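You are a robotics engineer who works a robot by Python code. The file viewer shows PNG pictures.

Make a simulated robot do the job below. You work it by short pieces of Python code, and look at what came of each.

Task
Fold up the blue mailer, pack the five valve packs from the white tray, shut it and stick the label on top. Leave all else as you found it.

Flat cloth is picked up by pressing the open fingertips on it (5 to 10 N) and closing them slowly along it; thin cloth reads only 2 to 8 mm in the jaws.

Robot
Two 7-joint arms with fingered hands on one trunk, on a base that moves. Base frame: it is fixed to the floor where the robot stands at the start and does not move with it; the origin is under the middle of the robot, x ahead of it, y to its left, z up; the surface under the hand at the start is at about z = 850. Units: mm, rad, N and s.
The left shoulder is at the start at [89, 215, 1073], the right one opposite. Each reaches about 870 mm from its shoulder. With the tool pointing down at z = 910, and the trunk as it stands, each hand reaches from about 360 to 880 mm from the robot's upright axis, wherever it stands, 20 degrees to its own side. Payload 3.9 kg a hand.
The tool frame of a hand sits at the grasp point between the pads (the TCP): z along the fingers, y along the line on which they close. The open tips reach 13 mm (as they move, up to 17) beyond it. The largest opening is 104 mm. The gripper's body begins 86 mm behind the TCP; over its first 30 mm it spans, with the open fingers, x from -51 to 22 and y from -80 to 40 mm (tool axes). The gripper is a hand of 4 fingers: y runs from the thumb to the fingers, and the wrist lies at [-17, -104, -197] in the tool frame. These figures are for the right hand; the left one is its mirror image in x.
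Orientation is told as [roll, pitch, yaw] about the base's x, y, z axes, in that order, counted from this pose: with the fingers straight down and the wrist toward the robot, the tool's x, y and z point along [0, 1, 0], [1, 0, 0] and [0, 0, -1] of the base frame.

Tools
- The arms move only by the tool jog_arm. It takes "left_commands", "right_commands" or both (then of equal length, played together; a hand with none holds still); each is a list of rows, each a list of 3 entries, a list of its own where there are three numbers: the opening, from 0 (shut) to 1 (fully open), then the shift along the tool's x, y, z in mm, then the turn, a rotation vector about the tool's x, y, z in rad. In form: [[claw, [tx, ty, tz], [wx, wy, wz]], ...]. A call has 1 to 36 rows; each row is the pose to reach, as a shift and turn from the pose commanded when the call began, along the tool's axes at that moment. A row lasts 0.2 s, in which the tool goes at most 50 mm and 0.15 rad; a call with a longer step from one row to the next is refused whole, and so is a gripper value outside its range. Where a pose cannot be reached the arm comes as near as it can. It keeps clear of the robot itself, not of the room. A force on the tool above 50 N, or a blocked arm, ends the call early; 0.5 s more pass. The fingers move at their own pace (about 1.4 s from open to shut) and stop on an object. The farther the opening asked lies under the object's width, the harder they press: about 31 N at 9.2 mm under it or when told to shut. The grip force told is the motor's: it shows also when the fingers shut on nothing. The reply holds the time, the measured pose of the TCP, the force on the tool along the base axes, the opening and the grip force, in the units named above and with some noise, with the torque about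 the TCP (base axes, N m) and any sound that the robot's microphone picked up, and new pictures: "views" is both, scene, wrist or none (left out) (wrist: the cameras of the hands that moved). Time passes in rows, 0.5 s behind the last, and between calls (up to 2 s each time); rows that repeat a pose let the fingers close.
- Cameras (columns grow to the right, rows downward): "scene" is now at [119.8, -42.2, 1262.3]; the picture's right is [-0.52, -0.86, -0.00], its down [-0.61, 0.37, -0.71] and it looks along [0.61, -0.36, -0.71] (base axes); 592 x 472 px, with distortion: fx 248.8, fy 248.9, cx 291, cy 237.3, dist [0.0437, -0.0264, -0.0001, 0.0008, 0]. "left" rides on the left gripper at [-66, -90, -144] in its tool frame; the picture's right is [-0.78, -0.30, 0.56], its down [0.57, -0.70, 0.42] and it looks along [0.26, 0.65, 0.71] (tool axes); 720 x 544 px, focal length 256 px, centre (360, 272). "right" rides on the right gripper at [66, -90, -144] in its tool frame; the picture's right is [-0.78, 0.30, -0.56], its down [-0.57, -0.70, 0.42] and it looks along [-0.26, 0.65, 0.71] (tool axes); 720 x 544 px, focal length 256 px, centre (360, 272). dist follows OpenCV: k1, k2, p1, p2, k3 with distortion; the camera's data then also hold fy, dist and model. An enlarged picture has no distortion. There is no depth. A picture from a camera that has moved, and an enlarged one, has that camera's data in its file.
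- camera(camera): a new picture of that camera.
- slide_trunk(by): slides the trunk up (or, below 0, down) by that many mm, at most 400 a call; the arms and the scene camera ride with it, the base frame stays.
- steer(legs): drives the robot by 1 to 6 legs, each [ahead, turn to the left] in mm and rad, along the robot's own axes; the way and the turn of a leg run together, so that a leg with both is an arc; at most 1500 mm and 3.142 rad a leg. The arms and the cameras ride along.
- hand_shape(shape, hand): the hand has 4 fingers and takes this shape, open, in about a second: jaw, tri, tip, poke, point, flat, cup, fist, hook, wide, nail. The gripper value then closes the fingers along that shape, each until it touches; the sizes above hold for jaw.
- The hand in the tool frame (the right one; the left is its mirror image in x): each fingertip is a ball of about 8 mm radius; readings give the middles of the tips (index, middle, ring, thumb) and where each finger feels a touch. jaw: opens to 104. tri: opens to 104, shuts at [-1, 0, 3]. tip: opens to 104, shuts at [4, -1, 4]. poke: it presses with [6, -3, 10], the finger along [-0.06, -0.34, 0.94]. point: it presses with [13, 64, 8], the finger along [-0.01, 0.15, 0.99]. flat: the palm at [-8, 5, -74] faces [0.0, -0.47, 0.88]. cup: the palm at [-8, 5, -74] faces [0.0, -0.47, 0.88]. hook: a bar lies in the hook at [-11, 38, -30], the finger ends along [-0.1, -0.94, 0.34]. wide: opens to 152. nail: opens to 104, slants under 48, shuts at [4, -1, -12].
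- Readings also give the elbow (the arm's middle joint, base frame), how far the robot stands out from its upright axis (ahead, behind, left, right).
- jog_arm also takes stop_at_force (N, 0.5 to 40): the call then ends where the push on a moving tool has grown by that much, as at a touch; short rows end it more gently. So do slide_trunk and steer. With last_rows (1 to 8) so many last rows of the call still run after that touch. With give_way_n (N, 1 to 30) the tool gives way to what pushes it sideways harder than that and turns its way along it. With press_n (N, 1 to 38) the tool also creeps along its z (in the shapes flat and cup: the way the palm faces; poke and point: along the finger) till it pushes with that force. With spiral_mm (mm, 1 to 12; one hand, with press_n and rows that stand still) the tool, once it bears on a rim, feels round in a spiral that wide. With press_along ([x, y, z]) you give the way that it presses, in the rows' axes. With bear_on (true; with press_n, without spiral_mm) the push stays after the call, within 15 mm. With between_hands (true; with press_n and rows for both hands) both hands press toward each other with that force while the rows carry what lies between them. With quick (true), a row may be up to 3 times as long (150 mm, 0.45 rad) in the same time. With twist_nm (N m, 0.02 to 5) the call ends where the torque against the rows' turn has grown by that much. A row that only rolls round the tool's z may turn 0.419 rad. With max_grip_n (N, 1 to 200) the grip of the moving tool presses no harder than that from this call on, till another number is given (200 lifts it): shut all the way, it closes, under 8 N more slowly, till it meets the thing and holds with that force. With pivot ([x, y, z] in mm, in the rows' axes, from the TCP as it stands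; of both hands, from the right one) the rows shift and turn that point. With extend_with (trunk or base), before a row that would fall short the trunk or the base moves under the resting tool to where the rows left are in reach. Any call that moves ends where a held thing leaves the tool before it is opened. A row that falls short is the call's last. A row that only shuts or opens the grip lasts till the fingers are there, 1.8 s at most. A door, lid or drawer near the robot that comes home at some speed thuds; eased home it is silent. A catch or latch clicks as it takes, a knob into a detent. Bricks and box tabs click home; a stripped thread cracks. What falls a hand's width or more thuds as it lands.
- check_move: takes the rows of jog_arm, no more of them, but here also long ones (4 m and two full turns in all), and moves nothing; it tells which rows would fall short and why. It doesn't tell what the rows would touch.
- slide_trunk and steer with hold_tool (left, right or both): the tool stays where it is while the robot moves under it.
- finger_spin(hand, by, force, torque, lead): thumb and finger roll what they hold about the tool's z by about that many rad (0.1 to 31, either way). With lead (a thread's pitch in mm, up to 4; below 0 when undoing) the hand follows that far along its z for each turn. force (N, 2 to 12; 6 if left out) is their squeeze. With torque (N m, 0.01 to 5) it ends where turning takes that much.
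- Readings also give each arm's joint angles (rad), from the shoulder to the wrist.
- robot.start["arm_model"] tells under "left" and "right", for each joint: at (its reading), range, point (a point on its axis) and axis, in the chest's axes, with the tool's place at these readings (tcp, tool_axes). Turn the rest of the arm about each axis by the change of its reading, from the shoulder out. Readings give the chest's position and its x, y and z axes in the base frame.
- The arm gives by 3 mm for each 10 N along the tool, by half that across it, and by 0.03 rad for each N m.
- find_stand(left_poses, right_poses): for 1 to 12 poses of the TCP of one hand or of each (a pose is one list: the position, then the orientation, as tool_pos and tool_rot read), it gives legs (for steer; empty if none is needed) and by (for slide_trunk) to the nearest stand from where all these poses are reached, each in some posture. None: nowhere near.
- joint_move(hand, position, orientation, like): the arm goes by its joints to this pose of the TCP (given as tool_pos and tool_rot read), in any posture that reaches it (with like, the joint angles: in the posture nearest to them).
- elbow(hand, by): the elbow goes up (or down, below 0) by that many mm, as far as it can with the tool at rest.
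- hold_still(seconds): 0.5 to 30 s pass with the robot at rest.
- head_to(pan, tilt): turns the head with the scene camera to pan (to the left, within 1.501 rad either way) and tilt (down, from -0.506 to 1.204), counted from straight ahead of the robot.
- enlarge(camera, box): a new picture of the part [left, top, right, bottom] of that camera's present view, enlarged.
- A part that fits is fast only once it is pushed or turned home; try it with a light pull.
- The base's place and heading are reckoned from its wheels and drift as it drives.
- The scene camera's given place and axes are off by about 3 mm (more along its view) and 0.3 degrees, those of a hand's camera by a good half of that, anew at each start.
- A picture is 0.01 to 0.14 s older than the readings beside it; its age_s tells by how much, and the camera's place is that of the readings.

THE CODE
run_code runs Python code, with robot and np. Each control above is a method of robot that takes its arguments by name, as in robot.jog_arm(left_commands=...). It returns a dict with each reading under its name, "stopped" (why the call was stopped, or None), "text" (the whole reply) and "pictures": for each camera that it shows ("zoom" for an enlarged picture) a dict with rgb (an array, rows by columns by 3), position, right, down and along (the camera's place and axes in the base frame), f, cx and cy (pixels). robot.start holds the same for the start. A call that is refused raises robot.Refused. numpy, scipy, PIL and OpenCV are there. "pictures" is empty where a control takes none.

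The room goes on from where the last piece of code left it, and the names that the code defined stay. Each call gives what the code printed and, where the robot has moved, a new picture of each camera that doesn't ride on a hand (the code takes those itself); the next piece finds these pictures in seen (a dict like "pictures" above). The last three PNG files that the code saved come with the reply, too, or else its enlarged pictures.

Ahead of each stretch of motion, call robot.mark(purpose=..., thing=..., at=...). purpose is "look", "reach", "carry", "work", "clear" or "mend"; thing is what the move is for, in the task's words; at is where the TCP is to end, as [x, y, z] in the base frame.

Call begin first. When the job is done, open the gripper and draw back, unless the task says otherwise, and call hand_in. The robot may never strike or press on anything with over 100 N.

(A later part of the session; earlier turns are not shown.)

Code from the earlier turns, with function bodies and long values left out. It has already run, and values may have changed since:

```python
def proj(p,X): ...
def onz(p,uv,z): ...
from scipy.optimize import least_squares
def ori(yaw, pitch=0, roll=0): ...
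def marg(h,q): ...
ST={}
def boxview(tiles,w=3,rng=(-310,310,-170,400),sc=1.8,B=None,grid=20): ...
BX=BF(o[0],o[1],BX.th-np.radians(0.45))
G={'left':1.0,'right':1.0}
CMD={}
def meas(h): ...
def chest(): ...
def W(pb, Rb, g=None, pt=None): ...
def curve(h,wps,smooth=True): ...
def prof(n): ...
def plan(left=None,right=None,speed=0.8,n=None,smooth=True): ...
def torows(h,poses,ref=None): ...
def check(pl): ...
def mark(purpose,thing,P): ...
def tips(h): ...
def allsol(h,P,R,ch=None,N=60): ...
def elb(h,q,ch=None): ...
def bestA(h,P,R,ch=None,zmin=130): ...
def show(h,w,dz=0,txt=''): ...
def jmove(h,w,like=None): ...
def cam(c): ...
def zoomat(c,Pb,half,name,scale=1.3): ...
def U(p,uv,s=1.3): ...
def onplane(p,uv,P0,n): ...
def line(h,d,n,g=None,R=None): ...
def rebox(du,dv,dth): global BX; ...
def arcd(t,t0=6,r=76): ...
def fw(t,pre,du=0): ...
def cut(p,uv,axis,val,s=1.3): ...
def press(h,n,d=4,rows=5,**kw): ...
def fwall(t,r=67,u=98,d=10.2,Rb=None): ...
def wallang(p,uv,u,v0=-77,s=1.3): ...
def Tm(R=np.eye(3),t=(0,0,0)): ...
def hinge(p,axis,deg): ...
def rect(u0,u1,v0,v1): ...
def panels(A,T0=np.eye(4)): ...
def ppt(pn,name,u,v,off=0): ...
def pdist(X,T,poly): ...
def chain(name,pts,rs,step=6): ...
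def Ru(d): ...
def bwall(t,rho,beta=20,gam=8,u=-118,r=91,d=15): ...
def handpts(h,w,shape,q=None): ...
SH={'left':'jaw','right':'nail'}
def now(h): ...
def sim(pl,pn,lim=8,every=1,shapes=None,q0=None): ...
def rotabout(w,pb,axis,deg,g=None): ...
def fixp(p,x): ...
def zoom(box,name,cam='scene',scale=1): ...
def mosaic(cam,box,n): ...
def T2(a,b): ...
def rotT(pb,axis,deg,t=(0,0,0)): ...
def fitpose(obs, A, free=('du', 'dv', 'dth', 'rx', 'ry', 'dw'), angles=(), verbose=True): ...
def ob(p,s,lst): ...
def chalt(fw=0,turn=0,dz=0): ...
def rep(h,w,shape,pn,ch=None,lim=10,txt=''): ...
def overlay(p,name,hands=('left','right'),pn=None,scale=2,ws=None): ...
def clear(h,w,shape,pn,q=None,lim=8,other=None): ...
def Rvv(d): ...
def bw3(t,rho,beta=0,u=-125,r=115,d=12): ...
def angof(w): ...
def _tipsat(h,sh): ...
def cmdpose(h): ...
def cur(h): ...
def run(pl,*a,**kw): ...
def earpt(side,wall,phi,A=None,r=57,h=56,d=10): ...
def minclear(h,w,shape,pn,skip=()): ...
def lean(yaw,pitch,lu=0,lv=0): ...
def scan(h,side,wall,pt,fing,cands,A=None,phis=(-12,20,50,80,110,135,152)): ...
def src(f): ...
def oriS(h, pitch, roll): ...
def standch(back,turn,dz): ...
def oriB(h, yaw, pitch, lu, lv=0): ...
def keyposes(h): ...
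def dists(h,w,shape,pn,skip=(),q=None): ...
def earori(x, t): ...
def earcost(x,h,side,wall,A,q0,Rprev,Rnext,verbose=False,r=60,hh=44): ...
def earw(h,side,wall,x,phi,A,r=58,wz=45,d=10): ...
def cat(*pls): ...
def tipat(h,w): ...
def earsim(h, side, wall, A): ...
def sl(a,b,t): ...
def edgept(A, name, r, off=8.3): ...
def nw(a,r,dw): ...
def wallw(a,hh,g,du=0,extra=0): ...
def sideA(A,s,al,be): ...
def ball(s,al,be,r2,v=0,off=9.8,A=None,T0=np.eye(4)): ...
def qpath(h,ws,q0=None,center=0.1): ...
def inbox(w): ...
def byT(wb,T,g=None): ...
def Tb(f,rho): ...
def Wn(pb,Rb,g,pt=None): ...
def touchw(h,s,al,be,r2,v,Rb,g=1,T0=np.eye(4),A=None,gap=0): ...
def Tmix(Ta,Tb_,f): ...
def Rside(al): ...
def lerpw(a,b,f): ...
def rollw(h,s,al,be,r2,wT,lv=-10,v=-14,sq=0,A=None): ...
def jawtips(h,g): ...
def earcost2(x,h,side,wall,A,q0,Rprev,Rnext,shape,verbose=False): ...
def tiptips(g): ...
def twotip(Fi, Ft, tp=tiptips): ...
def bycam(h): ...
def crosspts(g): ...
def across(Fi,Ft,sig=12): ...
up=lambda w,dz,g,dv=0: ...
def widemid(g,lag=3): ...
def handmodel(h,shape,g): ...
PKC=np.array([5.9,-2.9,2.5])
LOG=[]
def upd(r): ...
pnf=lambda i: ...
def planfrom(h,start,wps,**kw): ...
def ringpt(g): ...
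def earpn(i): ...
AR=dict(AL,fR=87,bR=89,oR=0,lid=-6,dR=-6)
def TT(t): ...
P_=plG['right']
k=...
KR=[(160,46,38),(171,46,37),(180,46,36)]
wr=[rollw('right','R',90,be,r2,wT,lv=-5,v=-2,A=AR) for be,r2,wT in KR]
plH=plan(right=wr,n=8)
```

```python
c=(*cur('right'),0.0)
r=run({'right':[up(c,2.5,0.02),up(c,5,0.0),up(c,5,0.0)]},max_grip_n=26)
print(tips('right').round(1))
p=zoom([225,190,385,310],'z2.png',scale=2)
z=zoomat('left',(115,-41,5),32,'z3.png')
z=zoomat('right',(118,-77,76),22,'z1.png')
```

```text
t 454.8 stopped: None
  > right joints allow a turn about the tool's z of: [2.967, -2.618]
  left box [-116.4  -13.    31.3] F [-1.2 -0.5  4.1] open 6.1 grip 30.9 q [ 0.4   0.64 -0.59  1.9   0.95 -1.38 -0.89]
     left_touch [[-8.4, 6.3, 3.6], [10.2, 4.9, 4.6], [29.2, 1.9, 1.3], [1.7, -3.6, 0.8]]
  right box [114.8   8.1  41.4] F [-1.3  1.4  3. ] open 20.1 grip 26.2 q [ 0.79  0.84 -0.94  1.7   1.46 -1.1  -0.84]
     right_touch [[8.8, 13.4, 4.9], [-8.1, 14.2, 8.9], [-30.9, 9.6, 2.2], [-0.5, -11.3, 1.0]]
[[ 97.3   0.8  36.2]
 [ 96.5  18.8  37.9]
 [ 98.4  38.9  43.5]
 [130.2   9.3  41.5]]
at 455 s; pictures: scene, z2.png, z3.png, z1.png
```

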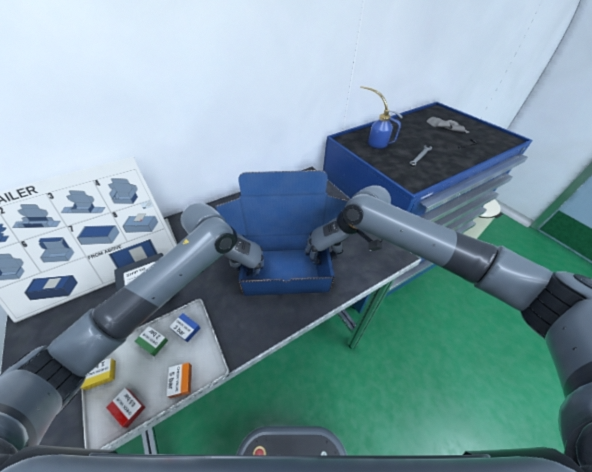

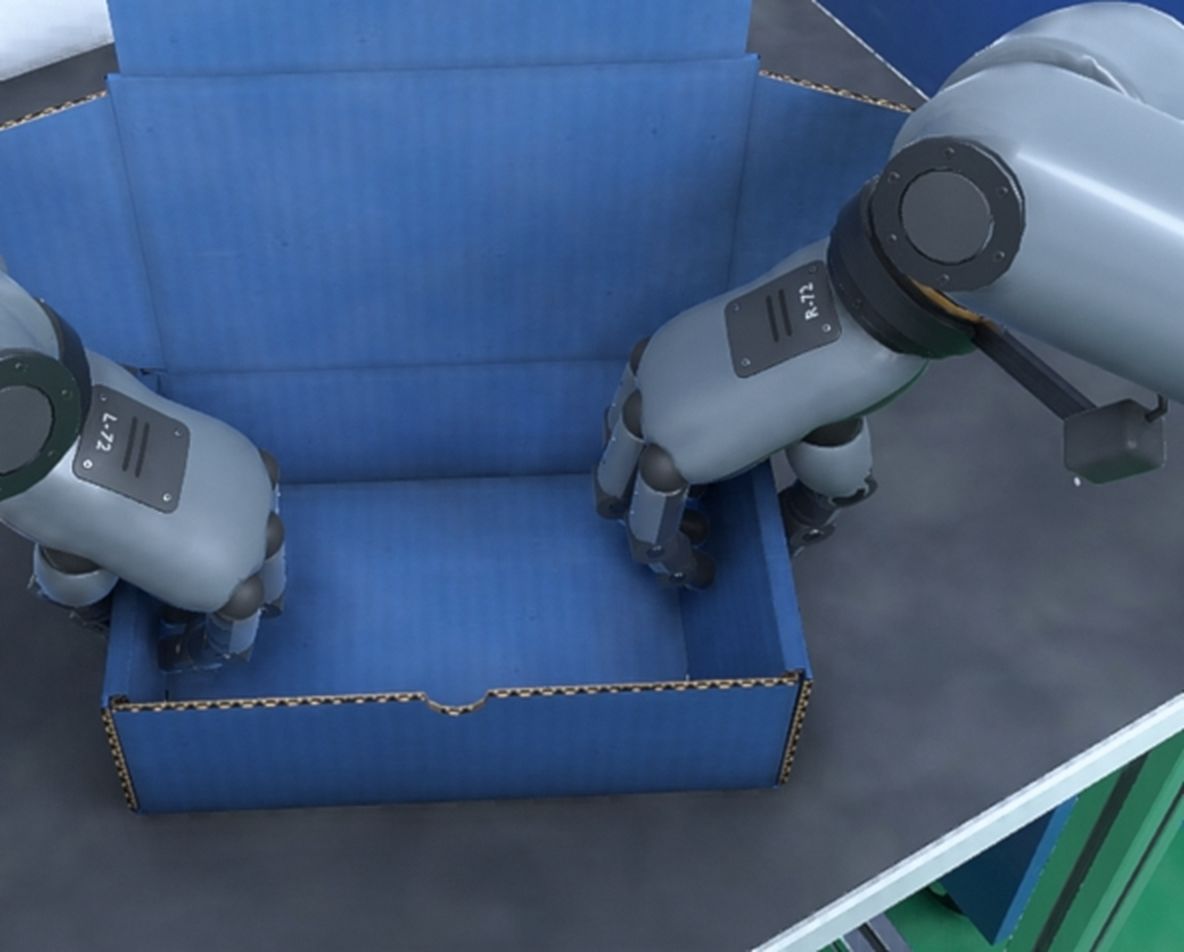

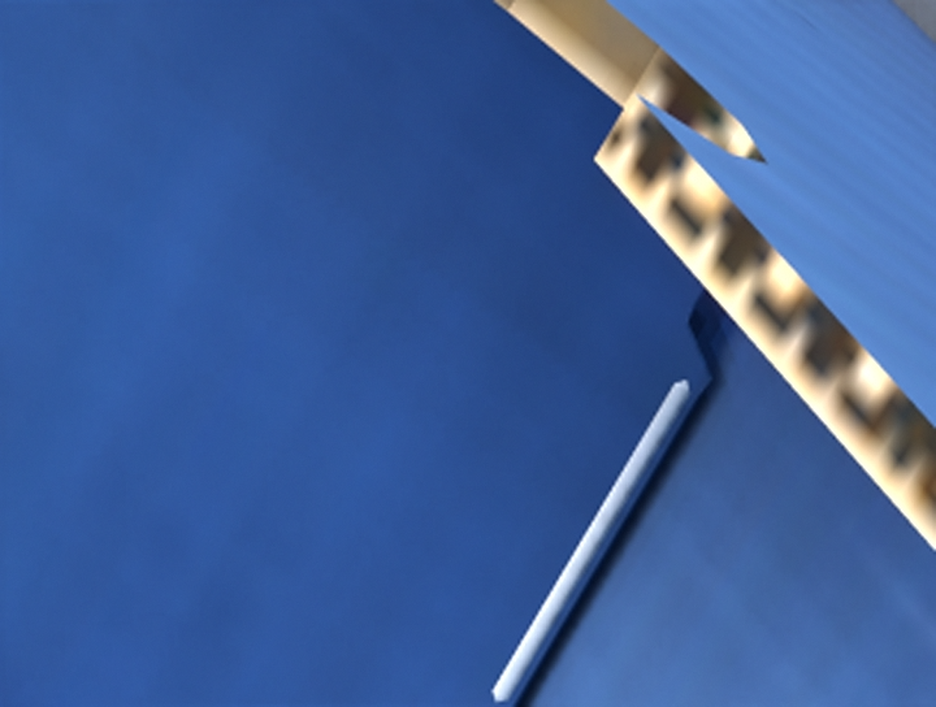

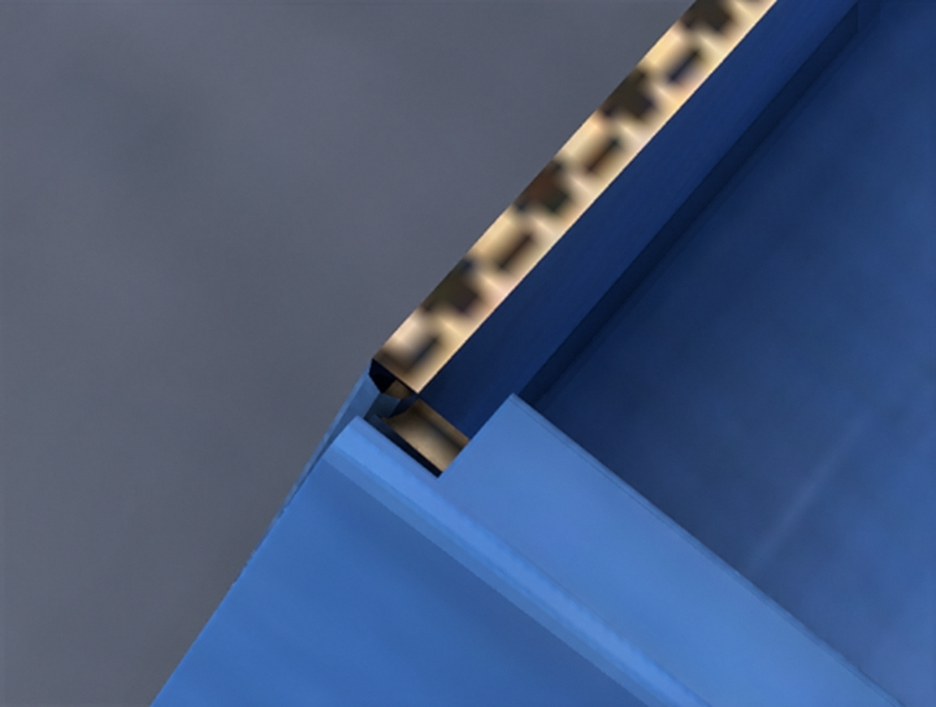

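```python
c=(*cur('right'),0.0)
w=rotabout(c,(126,0,41),(0,1,0),9);w=(w[0]+BX.M@np.array([1.0,0,1.0]),w[1],0.0)
mark('work','mailer right side wall',w[0])
r=run(plan(right=[w],n=4),max_grip_n=200)
print(tips('right').round(1))
p=zoom([225,190,385,310],'z2.png',scale=2)
z=zoomat('left',(115,-41,5),32,'z3.png')
z=zoomat('right',(118,-77,76),22,'z1.png')
```

```text
t 455.9 stopped: None
  > right joints allow a turn about the tool's z of: [3.142, -2.443]
  left box [-116.6  -12.9   31.3] F [-3.4 -0.1  4.4] open 6.3 grip 31.4 q [ 0.4   0.64 -0.59  1.9   0.94 -1.38 -0.89]
     left_touch [[-7.8, 6.9, 4.5], [11.0, 5.5, 4.8], [28.5, 1.9, 1.2], [2.4, -4.2, 0.9]]
  right box [120.8   7.5  40.1] F [2.8 0.2 0.4] open 13.4 grip 31.8 q [ 0.74  0.86 -0.87  1.66  1.61 -1.04 -0.98]
     right_touch [[7.9, 6.9, 1.9], [-11.3, 6.9, 1.2], [-31.1, 7.3, -1.0], [-0.7, -3.0, 0.5]]
[[108.6  -0.3  37.3]
 [108.3  18.7  38.9]
 [107.6  39.1  44.2]
 [129.2   8.6  39.9]]
at 456 s; pictures: scene, z2.png, z3.png, z1.png
```

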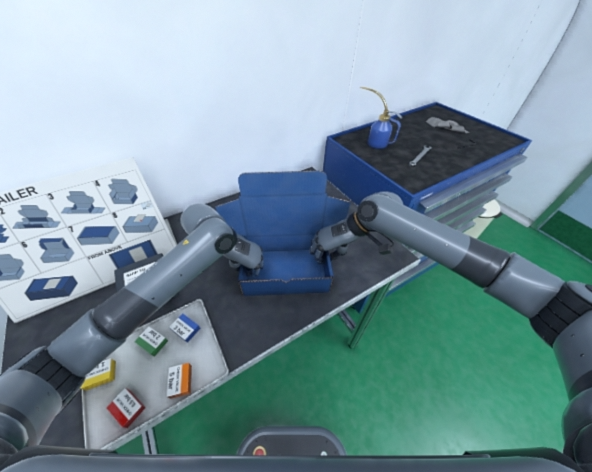

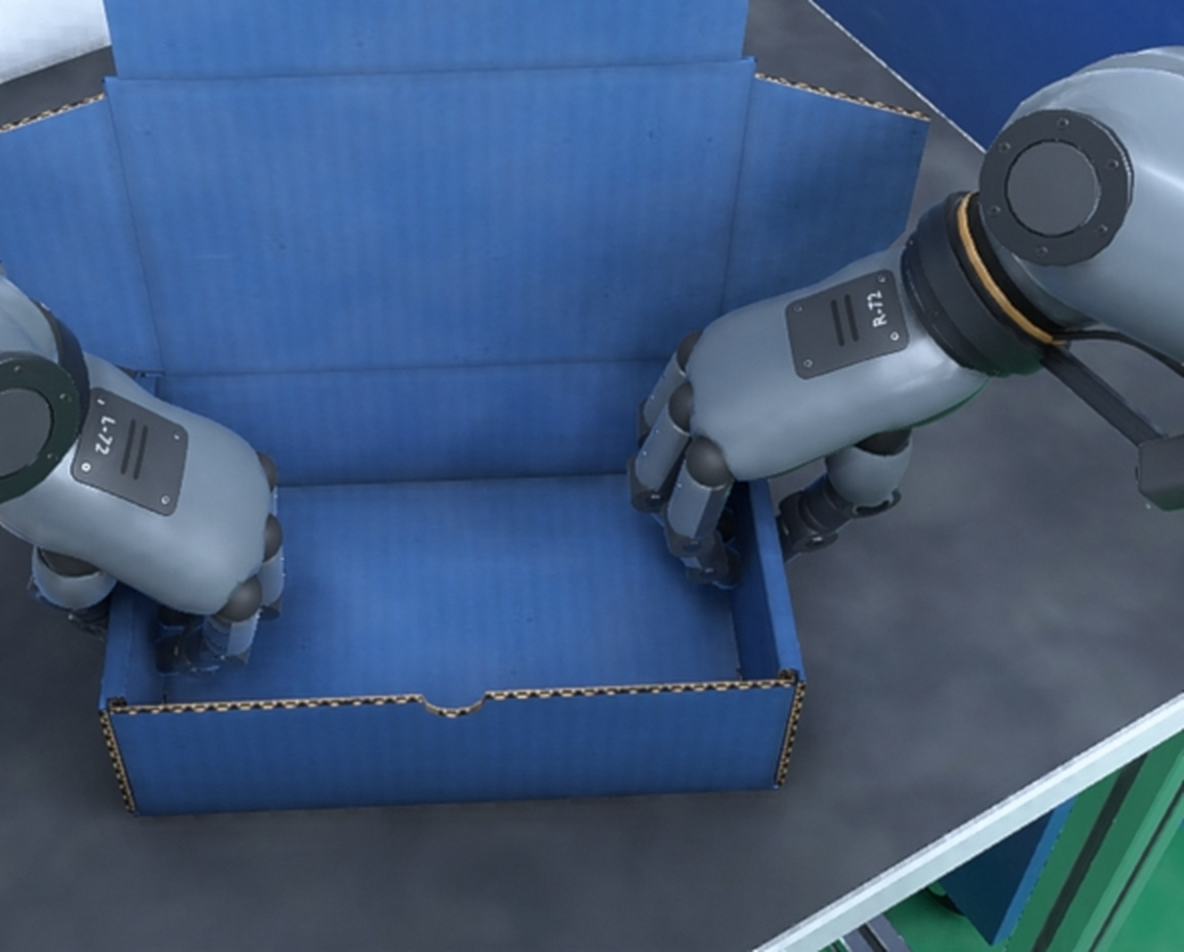

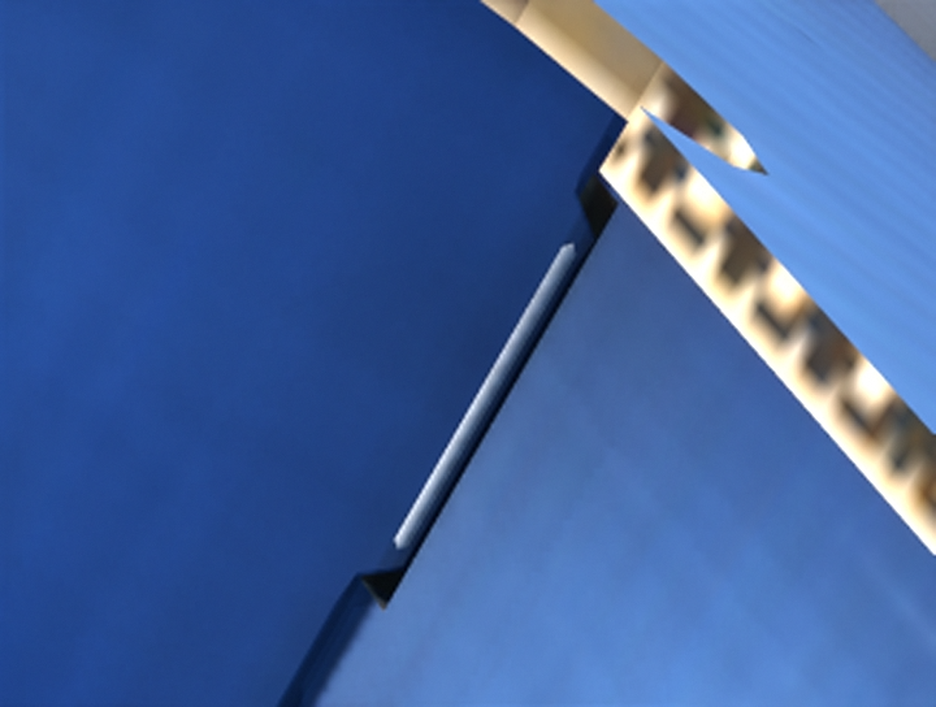

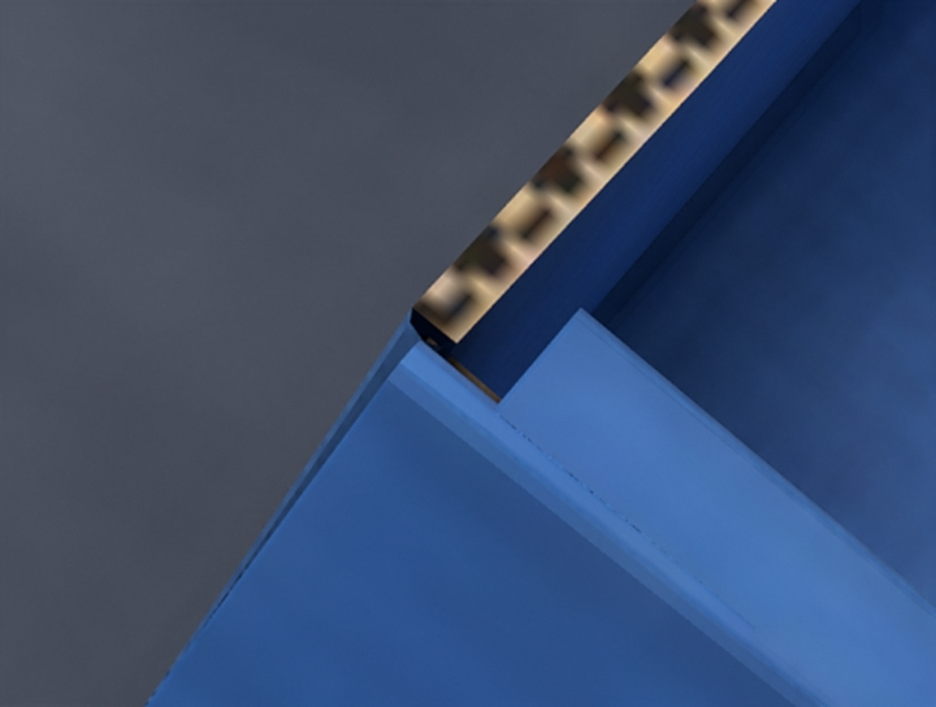

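```python
AR.update(oR=90,sR=68,iR=112,fR=90,bR=90);pnC=panels(AR)
pr=zoomat('right',(118,-70,60),60,'z1.png')
PKL=PKC*np.array([-1,1,1])
oth=handpts('right',(*meas('right'),0.09),'jaw',np.array(ST['right_joint angles']))
cl=(*cur('left'),0.0);clb=inbox(cl)
for yaw in (-25,-10,5):
  for pit in (22,28,34):
    w=W((115,-62,88),ori(yaw,pit),0,pt=PKL)
    q,ep=qpath('left',[lerpw(cl,w,f) for f in np.linspace(0,1,10)])[-1]
    print(yaw,pit,round(ep,1),np.round(q,2),clear('left',w,'jaw',{},q,20,oth))
```

```text
-25 22 0.0 [ 0.16  0.15 -0.96  1.9  -0.44 -1.05  0.75] hand/ring:-4 hand/middle1:2 hand/middle2:2 hand/index2:9 hand/index1:10 hand/middle0:14
-25 28 0.0 [ 0.04  0.11 -0.93  1.88 -0.59 -0.88  0.75] hand/ring:1 hand/middle1:7 hand/middle2:7 hand/index1:14 hand/index2:14 hand/middle0:16
-25 34 0.0 [-0.08  0.05 -0.88  1.85 -0.75 -0.69  0.76] hand/ring:4 hand/middle1:12 hand/middle2:12 hand/middle0:17 hand/index1:19 hand/index2:19
-10 22 0.0 [ 0.18  0.06 -1.01  1.8  -0.66 -1.24  1.01] hand/ring:5 hand/middle1:6 hand/middle2:6 hand/index2:8 hand/index1:9 hand/middle0:15
-10 28 0.0 [ 0.09  0.05 -1.    1.78 -0.84 -1.11  1.06] hand/ring:9 hand/middle1:11 hand/middle2:11 hand/index1:14 hand/index2:14 hand/middle0:17
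-10 34 0.0 [-0.    0.03 -0.98  1.74 -1.03 -0.97  1.13] hand/ring:12 hand/middle1:16 hand/middle2:16 hand/index1:19 hand/index2:19 hand/middle0:19
5 22 0.0 [ 0.22 -0.05 -1.04  1.66 -0.81 -1.44  1.21] hand/index2:7 hand/index1:8 hand/middle1:10 hand/middle2:10 hand/ring:14 hand/middle0:18
5 28 0.0 [ 0.16 -0.06 -1.05  1.63 -0.97 -1.36  1.26] hand/index1:13 hand/index2:13 hand/middle1:15 hand/middle2:15 hand/ring:18
5 34 0.0 [ 0.1  -0.06 -1.05  1.6  -1.13 -1.28  1.33] hand/index1:18 hand/index2:18
at 456 s; pictures: z1.png
```

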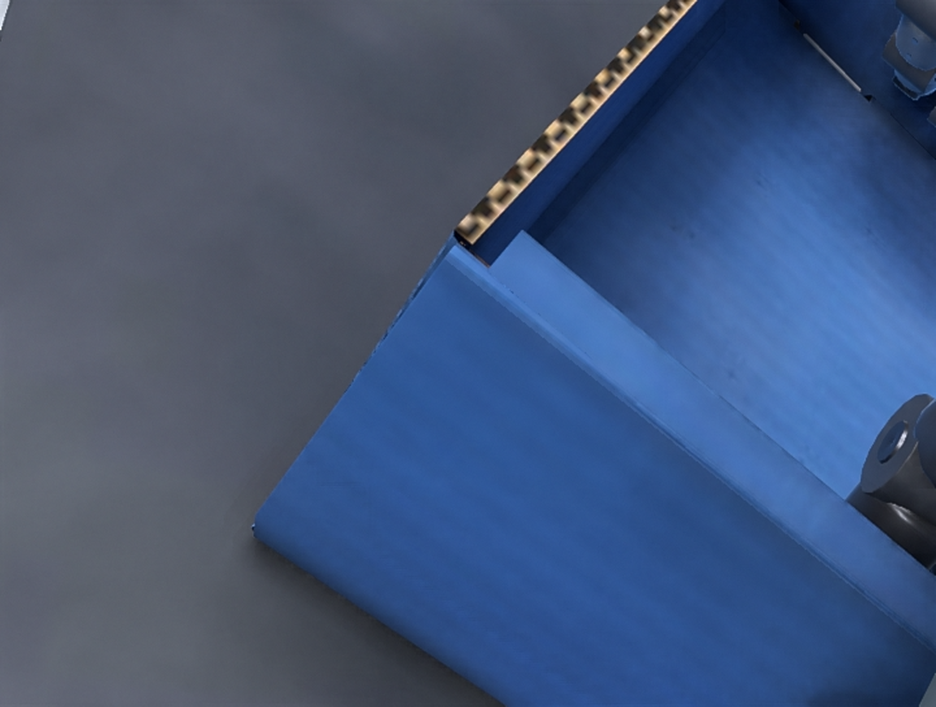

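```python
for uv,w_ in (((522,230),80.5),((845,502),80.5),((490,266),78.5),((255,530),0.5)): print(uv,cut(pr,uv,2,w_))
RKL=ori(-10,25)
wa=up(cl,3,0.2)
w1=(cl[0]-cl[1][:,2]*58+BX.M@np.array([-8,0,8]),cl[1],0.22)
w2=W((0,-80,125),sl(clb[1],RKL,0.6),0.0)
w3=W((114,-88,104),RKL,0.0,pt=PKL)
pl=plan(left=[wa,w1,w2,w3]);sim(pl,pnC,lim=4);check(pl)
```

```text
(522, 230) [115.4 -74.8  80.5]
(845, 502) [115.3 -22.6  80.5]
(490, 266) [121.3 -74.9  78.5]
(255, 530) [123.2 -77.8   0.5]
0 l oL/thumb0:-6 fL/thumb0:-3 iL/index0:-2 oL/thumb1:-1 iL/middle0:1 iL/thumb0:1 oL/thumb2:1  
1 l oL/thumb0:-0 oL/thumb1:2 fL/thumb0:3 iL/index0:3 oL/thumb2:4  
2 l oL/thumb0:1 oL/thumb1:3 fL/thumb0:4 sL/thumb0:4  
18 l   [ 0.17  0.12 -1.1   1.89 -0.73 -1.29  1.07]
rows [19]
every row is in reach
left fingertips at the last pose, as now bent (base frame): [[391.0, -321.0, 968.0], [401.0, -304.0, 967.0], [408.0, -286.0, 968.0], [381.0, -302.0, 959.0]]
at 456 s; pictures: scene
```

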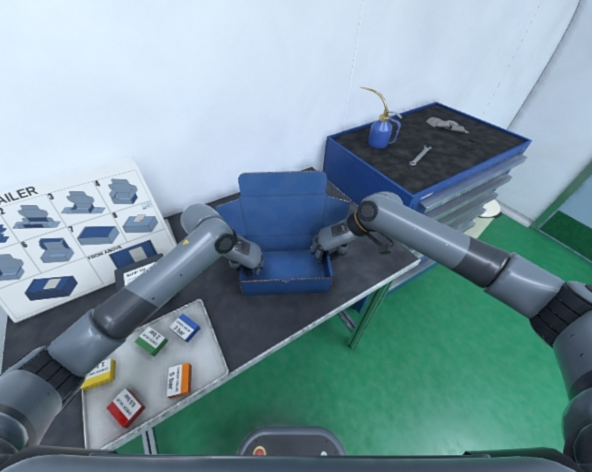

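```python
cl2=(cl[0],cl[1],0.24)
w1=(cl[0]+BX.M@np.array([-1,-8,64]),cl[1],0.26)
pl=cat({'left':[cl2]},planfrom('left',cl2,[w1,w2,w3]));sim(pl,pnC,lim=4)
wk=W((114.5,-61,90),RKL,1.0,pt=PKL)
mark('reach','mailer right side wall top',wk[0])
r=run(pl)
r=upd(robot.hand_shape(shape='poke',hand='left'));CMD['left']=None;G['left']=1.0;SH['left']='jaw'
print(ST['left_fingertips'],tips('left').round(1)[0])
p=zoom([225,190,385,310],'z2.png',scale=2)
pr=zoomat('right',(118,-70,70),60,'z1.png')
z=zoomat('right',(-115,-41,3),30,'z3.png')
```

```text
0 l base/index0:2 oL/thumb0:4  
18 l   [ 0.17  0.12 -1.09  1.89 -0.73 -1.29  1.07]
t 462.2 stopped: None
  > left joints allow a turn about the tool's z of: [4.363, -0.349]
  left box [107.  -83.2 114.2] F [-0.3 -0.3  0.6] open 0.0 grip 31.2 q [ 0.17  0.12 -1.09  1.91 -0.74 -1.28  1.06]
  right box [119.4   7.6  40.6] F [-0.4 -0.1  0.2] open 9.6 grip 30.9 q [ 0.74  0.86 -0.87  1.66  1.61 -1.04 -0.98]
     right_touch [[7.6, 6.8, 3.2], [-11.5, 6.9, 1.6], [-29.9, 5.7, -0.4], [-1.3, -1.7, 1.9]]
[[-6.2, -3.5, 2.2], [11.0, -3.5, -44.2], [30.0, -6.9, -49.6], [-18.4, 2.6, -33.2]] [112.4 -86.7 111.2]
at 464 s; pictures: scene, z2.png, z1.png, z3.png
```

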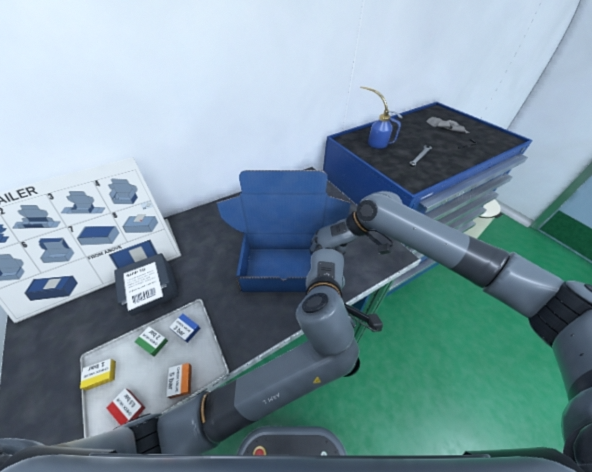

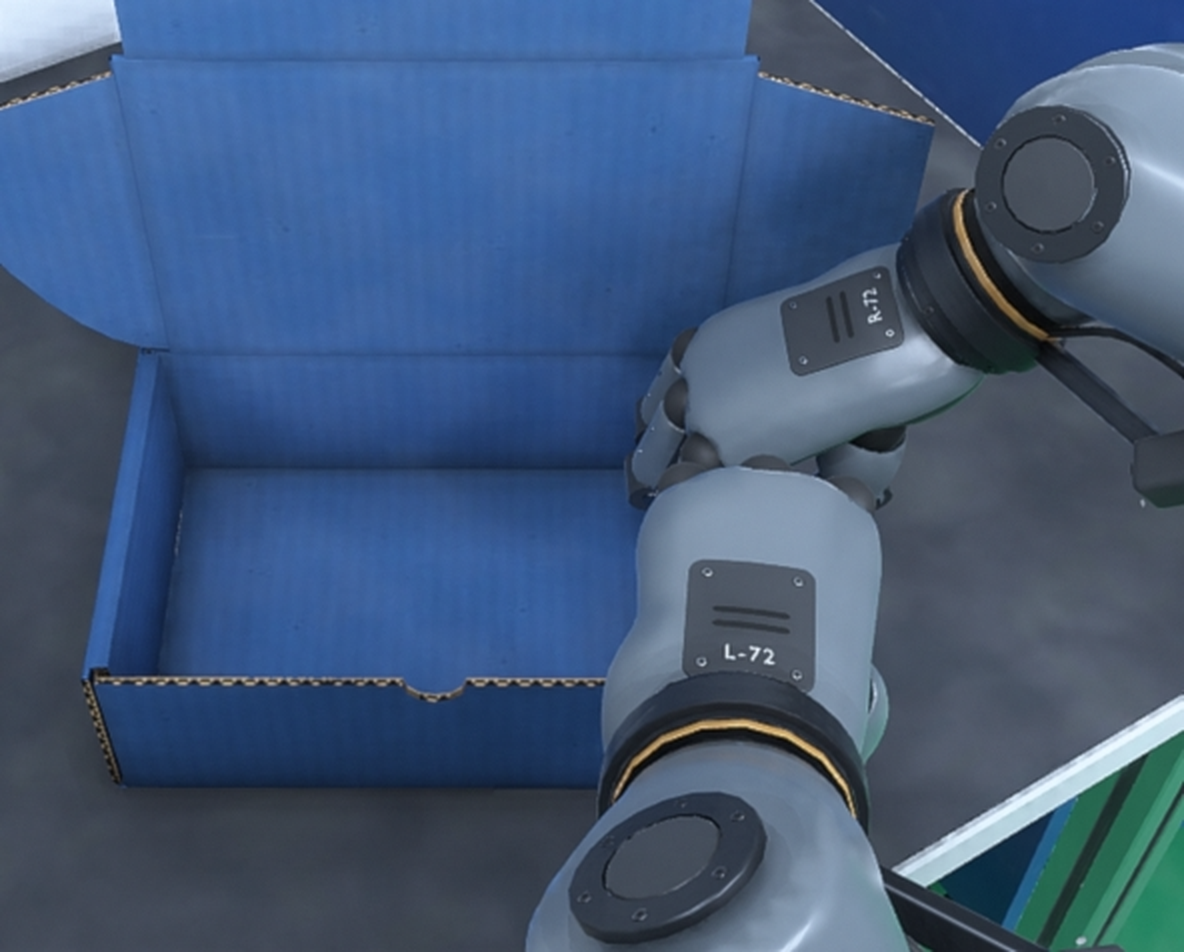

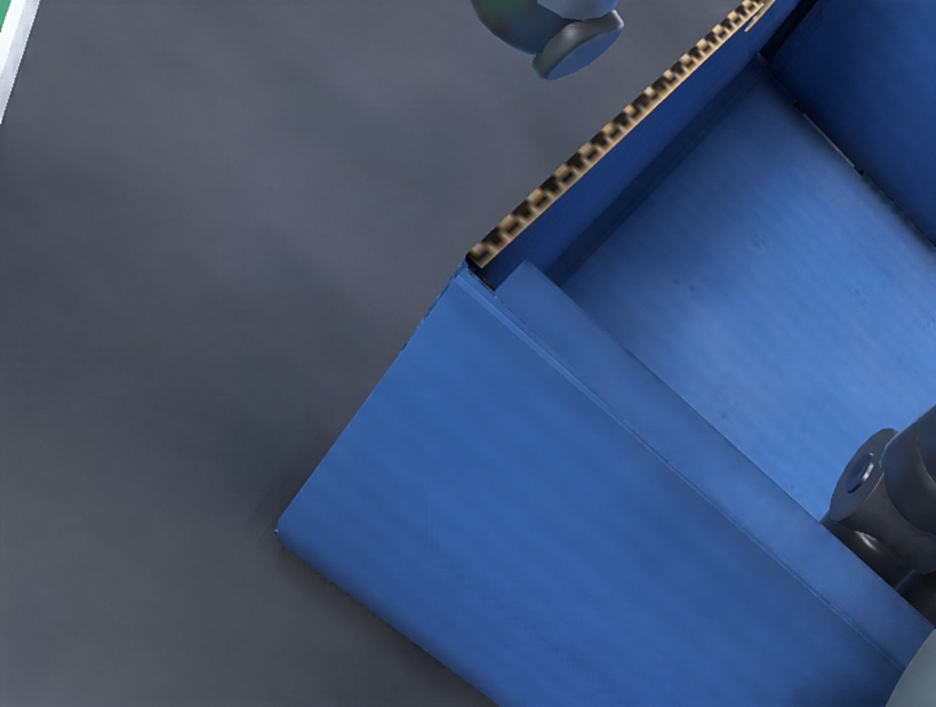

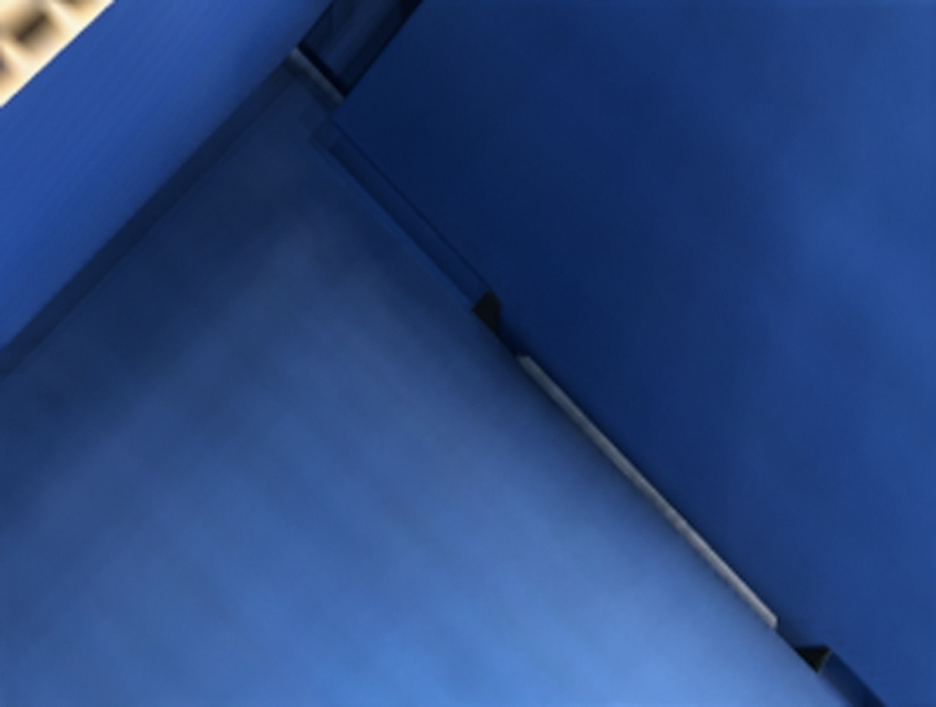

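```python
_run1=run
def run(pl,*a,**kw):
    r=_run1(pl,*a,**kw)
    if r['stopped']: CMD['left']=None;CMD['right']=None
    return r
obs=ob(p,2,[((93,680),'front',(-118.5,-153),0),((403,681),'front',(-10.5,-153),0),((467,682),'front',(10.5,-153),0),((118,785),'oL',(-121.5,-78.5),0),((187,466),'base',(-113.7,75.5),1.5),((757,57),'lid',(110.5,304),0),((112,57),'lid',(-110.5,304),0),((934,124),'dR',(176,274),0),((163,350),'lid',(-110.5,153),1.25)])
obs+=ob(pr,1.3,[((278,533),'oR',(121.5,-78.5),0),((472,260),'front',(118.5,-153),0)])
res,pn=fitpose(obs,AR,free=('du','dv','dth','ry','dw'),angles=('front','back','lid'))
res,pn=fitpose(obs,AR,free=('du','dv','dth'),angles=('front','back','lid'))
rebox(res['du'],res['dv'],res['dth'])
for uv,w_ in (((526,259),80.5),((820,522),80.5),((495,292),78.5),((278,533),0.5)): print(uv,cut(pr,uv,2,w_))
print(BX.inv(meas('right')[0]))
```

```text
{'du': -2.96, 'dv': 8.07, 'dth': -2.63, 'ry': 0.3, 'dw': 0.71, 'front': 87.67, 'back': 90.73, 'lid': 0.39} res [ 0.4  0.1  0.4 -0.  -0.9 -0.3  0.1 -0.1 -1.6 -0.1  0.4  0.7 -0.1  0.1
 -0.5 -1.   2.3  0.6  0.5 -0.6 -0.4  0. ]
{'du': -2.57, 'dv': 8.44, 'dth': -2.85, 'front': 87.69, 'back': 90.61, 'lid': 0.46} res [ 0.4  0.   0.1 -0.  -1.2 -0.3  0.5 -0.2 -0.7  0.1 -0.1  0.6 -0.3  0.4
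 -0.9 -1.1  2.8  0.7  0.3 -0.6 -0.3 -0.1]
BX [ 517.28737857 -248.58169585  850.        ] -28.61999999999999
(526, 259) [114.8 -75.1  80.5]
(820, 522) [114.2 -22.4  80.5]
(495, 292) [121.  -75.1  78.5]
(278, 533) [121.7 -78.4   0.5]
[121.81318218   5.19576977  40.6       ]
at 464 s; pictures: none, as the robot has not moved
```

```python
for k_ in ('front','back','lid'): AR[k_]=float(res[k_])
PKL=np.array(ST['left_fingertips'][0])
wk=W((113.3,-61,90),RKL,1.0,pt=PKL)
mark('work','mailer right side wall top',wk[0]-np.array([0,0,5]))
r=run(plan(left=[wk]),quiet=True);print(tips('left').round(1)[0],ST['left_fingertips'][0],np.round(np.array(ST['left_force'])@BX.M,1))
r=run(line('right',(0,0,0),1),max_grip_n=9,quiet=True)
r=press('left',26,d=6,rows=6,bear_on=False)
print(tips('left').round(1)[0],ST['left_fingertips'][0])
pr=zoomat('right',(118,-70,70),45,'z1.png')
p=zoom([225,190,385,310],'z2.png',scale=2)
```

```text
[111.8 -67.1  90.3] [-6.3, -8.8, -0.7] [ 0.2 -0.2  1.2]
t 468.9 stopped: None
  > left joints allow a turn about the tool's z of: [3.142, -0.524]
  > heard: click, click
  left box [108.6 -59.7  86.7] F [-3.7 -4.7 24.5] open 0.0 grip 0.0 q [ 0.26  0.23 -1.09  1.84 -0.63 -1.18  1.16]
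     left_mean force [-1.07, 3.81, 22.94]
     left_touch [[-11.1, -4.2, 8.6], None, None, None]
  right box [121.1   3.2  43.1] F [ 2.   3.5 -0.6] open 7.3 grip 9.4 q [ 0.73  0.87 -0.87  1.67  1.61 -1.03 -0.98]
     right_mean force [1.4, -2.63, 0.11]
     right_touch [[7.9, 6.6, 4.1], [-10.7, 4.5, 1.8], None, [-1.5, -5.0, 3.3]]
[113.6 -66.6  83.9] [-6.1, -6.6, 0.0]
at 469 s; pictures: scene, z1.png, z2.png
```

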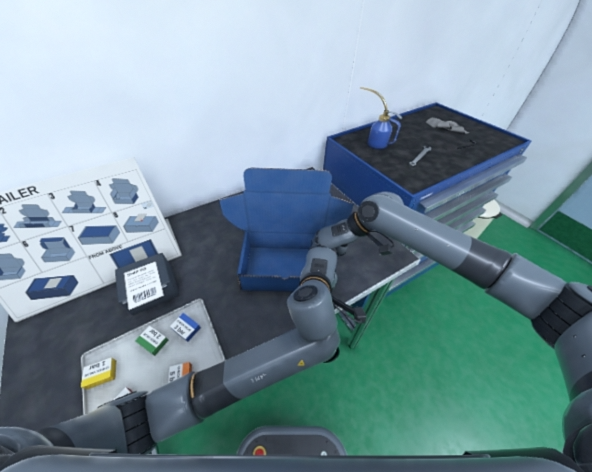

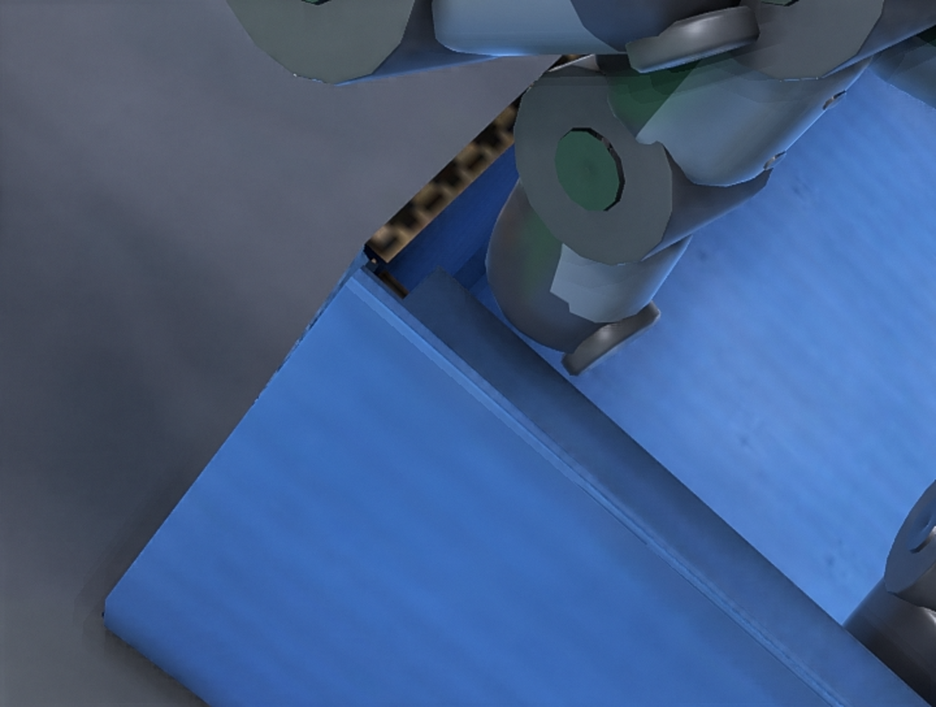

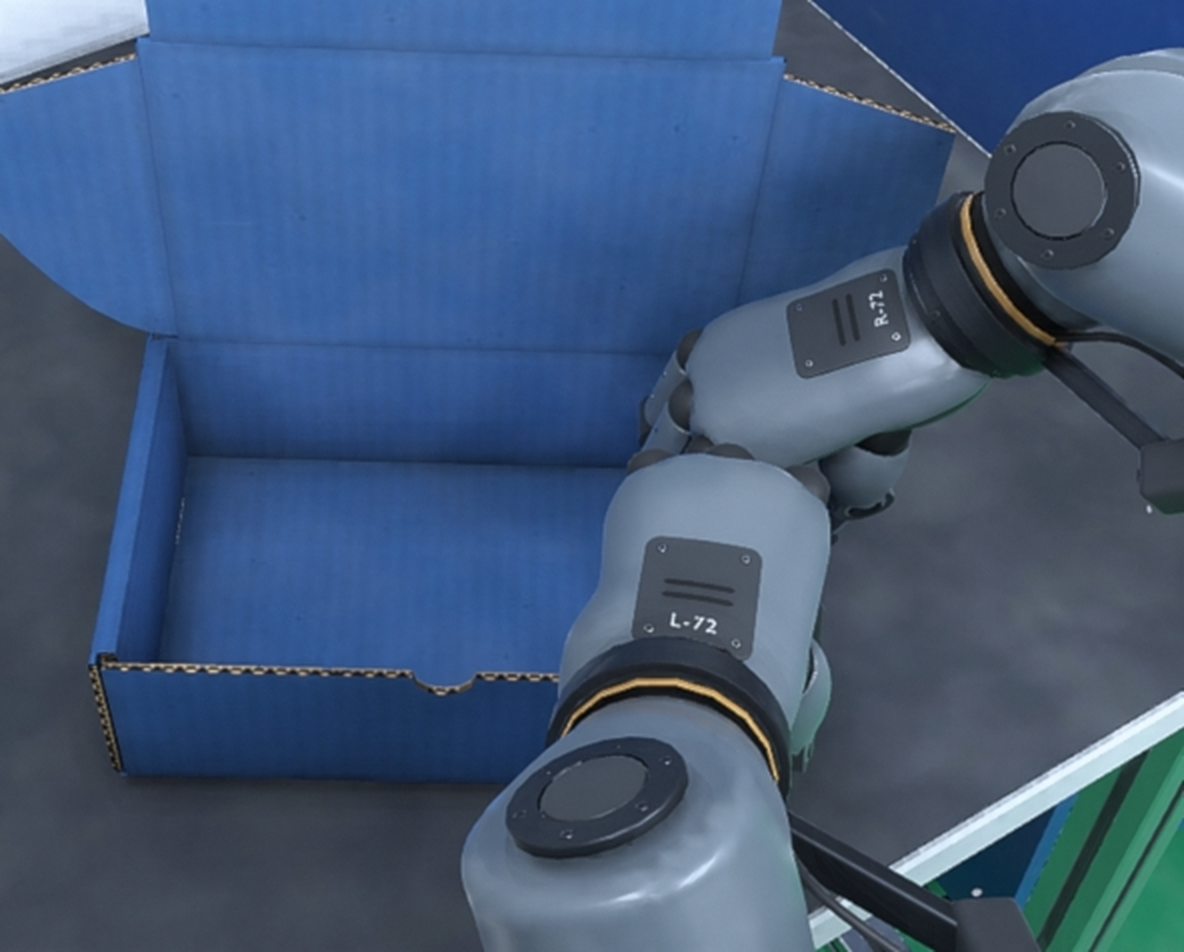

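```python
pt_=zoom([70,290,235,425],'z1.png',scale=2)
pi_=zoom([0,150,190,330],'z2.png',scale=2)
```

```text
at 469 s; pictures: z1.png, z2.png
```

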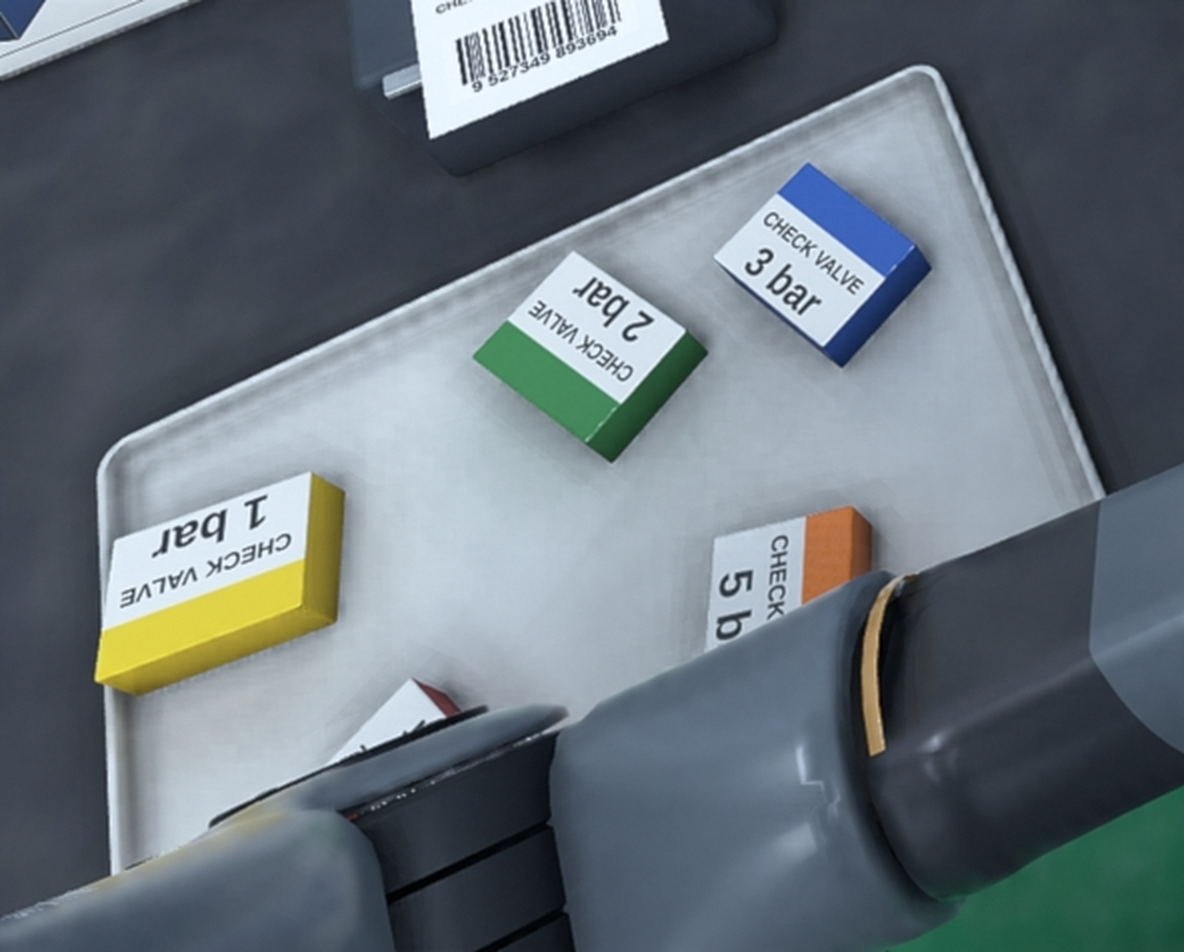

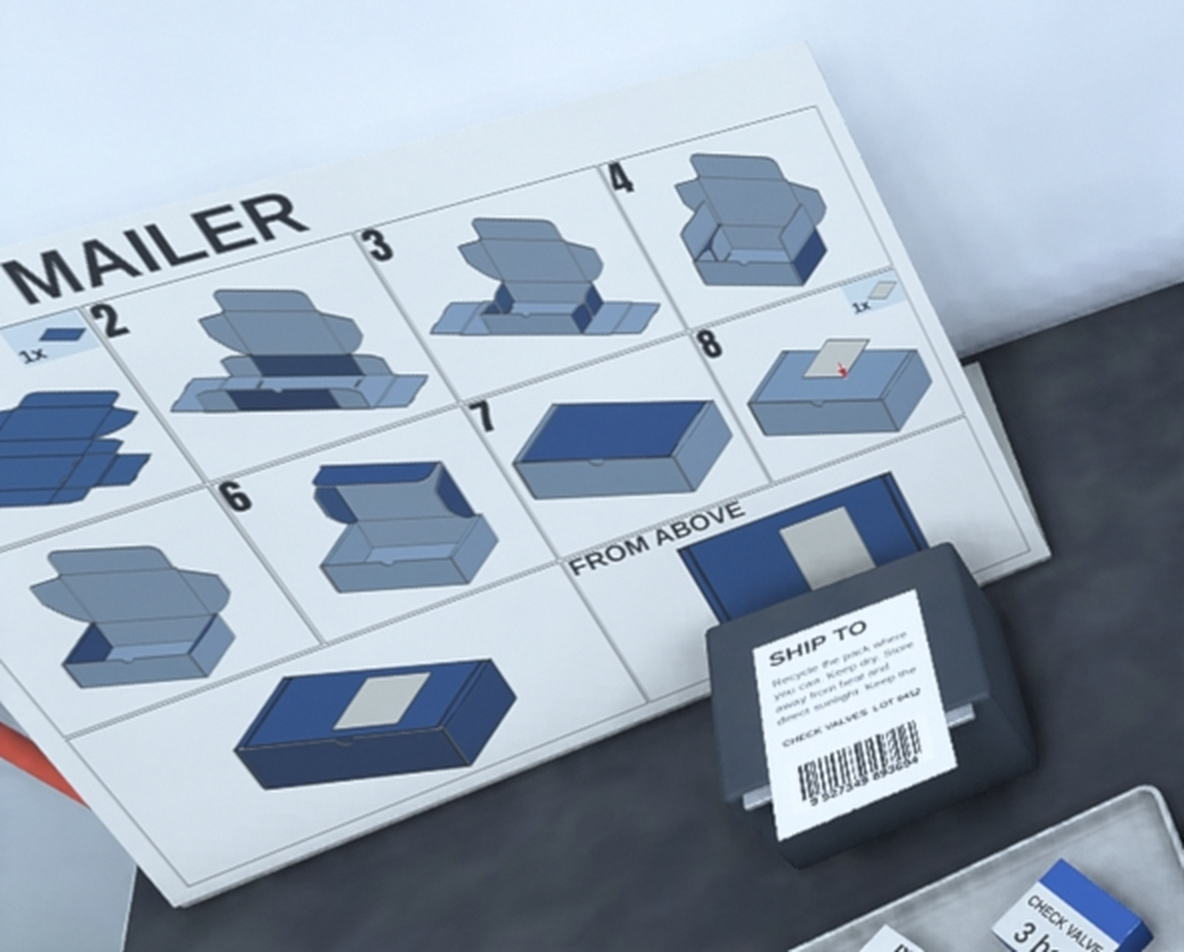

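```python
def packpts(x,z0=852):
    c=np.array([x[0],x[1],0]);a=np.array([np.cos(x[2]),np.sin(x[2]),0]);b=np.array([np.sin(x[2]),-np.cos(x[2]),0])
    # A,B along +a ; C,D shifted by +b (clockwise seen from above)
    P={'A':c-a*x[3]/2-b*x[4]/2,'B':c+a*x[3]/2-b*x[4]/2,'C':c+a*x[3]/2+b*x[4]/2,'D':c-a*x[3]/2+b*x[4]/2}
    o={k:v+[0,0,z0+x[5]] for k,v in P.items()};o.update({k.lower():v+[0,0,z0] for k,v in P.items()});return o
def fitpack(lst,z0=852):
    p0,s0,d0=lst[0]
    T={k:onz(p0,np.array(v)/s0,878) for k,v in d0.items() if k.isupper()}
    c=np.mean(list(T.values()),0);e=T['B']-T['A']
    def f(x):
        o=packpts(x,z0);return np.concatenate([(proj(p_,o[k])[0]-np.array(v)/s)*((o[k]-p_['position'])@p_['along'])/p_['f'] for p_,s,d in lst for k,v in d.items()])
    s_=least_squares(f,[c[0],c[1],np.arctan2(e[1],e[0]),50,40,26]);x=s_.x
    print('c',x[:2].round(1),'AB dir',round(np.degrees(x[2]),1),'AB',x[3].round(1),'BC',x[4].round(1),'H',x[5].round(1),'res',np.abs(s_.fun).max().round(1));return x
PK={}
PK['blue']=fitpack([(pt_,2,{'A':(808,163),'B':(915,243),'C':(822,348),'D':(714,259),'b':(931,266),'c':(843,367)})])
PK['green']=fitpack([(pt_,2,{'A':(574,252),'B':(688,329),'C':(583,440),'D':(473,356),'b':(708,351),'c':(612,462)})])
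PK['yellow']=fitpack([(pt_,2,{'A':(113,540),'B':(311,472),'C':(302,608),'D':(95,680),'b':(344,491),'c':(335,624),'d':(134,695)})])
for uv in ((930,68),(103,455),(1102,495),(115,870),(500,280)):
    print(uv,[onz(pt_,np.array(uv)/2,z).round(0).tolist() for z in (862,870)])
for uv in ((714,537),(853,505),(413,678)): print(uv,onz(pt_,np.array(uv)/2,878).round(0))
```

```text
c [472.1  54.3] AB dir -151.0 AB 55.2 BC 42.2 H 20.5 res 0.6
c [477.6 131.4] AB dir -148.0 AB 55.0 BC 41.9 H 21.4 res 0.9
c [458.8 245. ] AB dir -97.4 AB 56.6 BC 41.8 H 20.2 res 0.6
(930, 68) [[530.0, 1.0, 862.0], [525.0, 0.0, 870.0]]
(103, 455) [[521.0, 280.0, 862.0], [515.0, 275.0, 870.0]]
(1102, 495) [[351.0, -8.0, 862.0], [349.0, -8.0, 870.0]]
(115, 870) [[390.0, 275.0, 862.0], [386.0, 271.0, 870.0]]
(500, 280) [[521.0, 157.0, 862.0], [515.0, 154.0, 870.0]]
(714, 537) [392. 102. 878.]
(853, 505) [380.  61. 878.]
(413, 678) [394. 188. 878.]
at 469 s; pictures: none, as the robot has not moved
```

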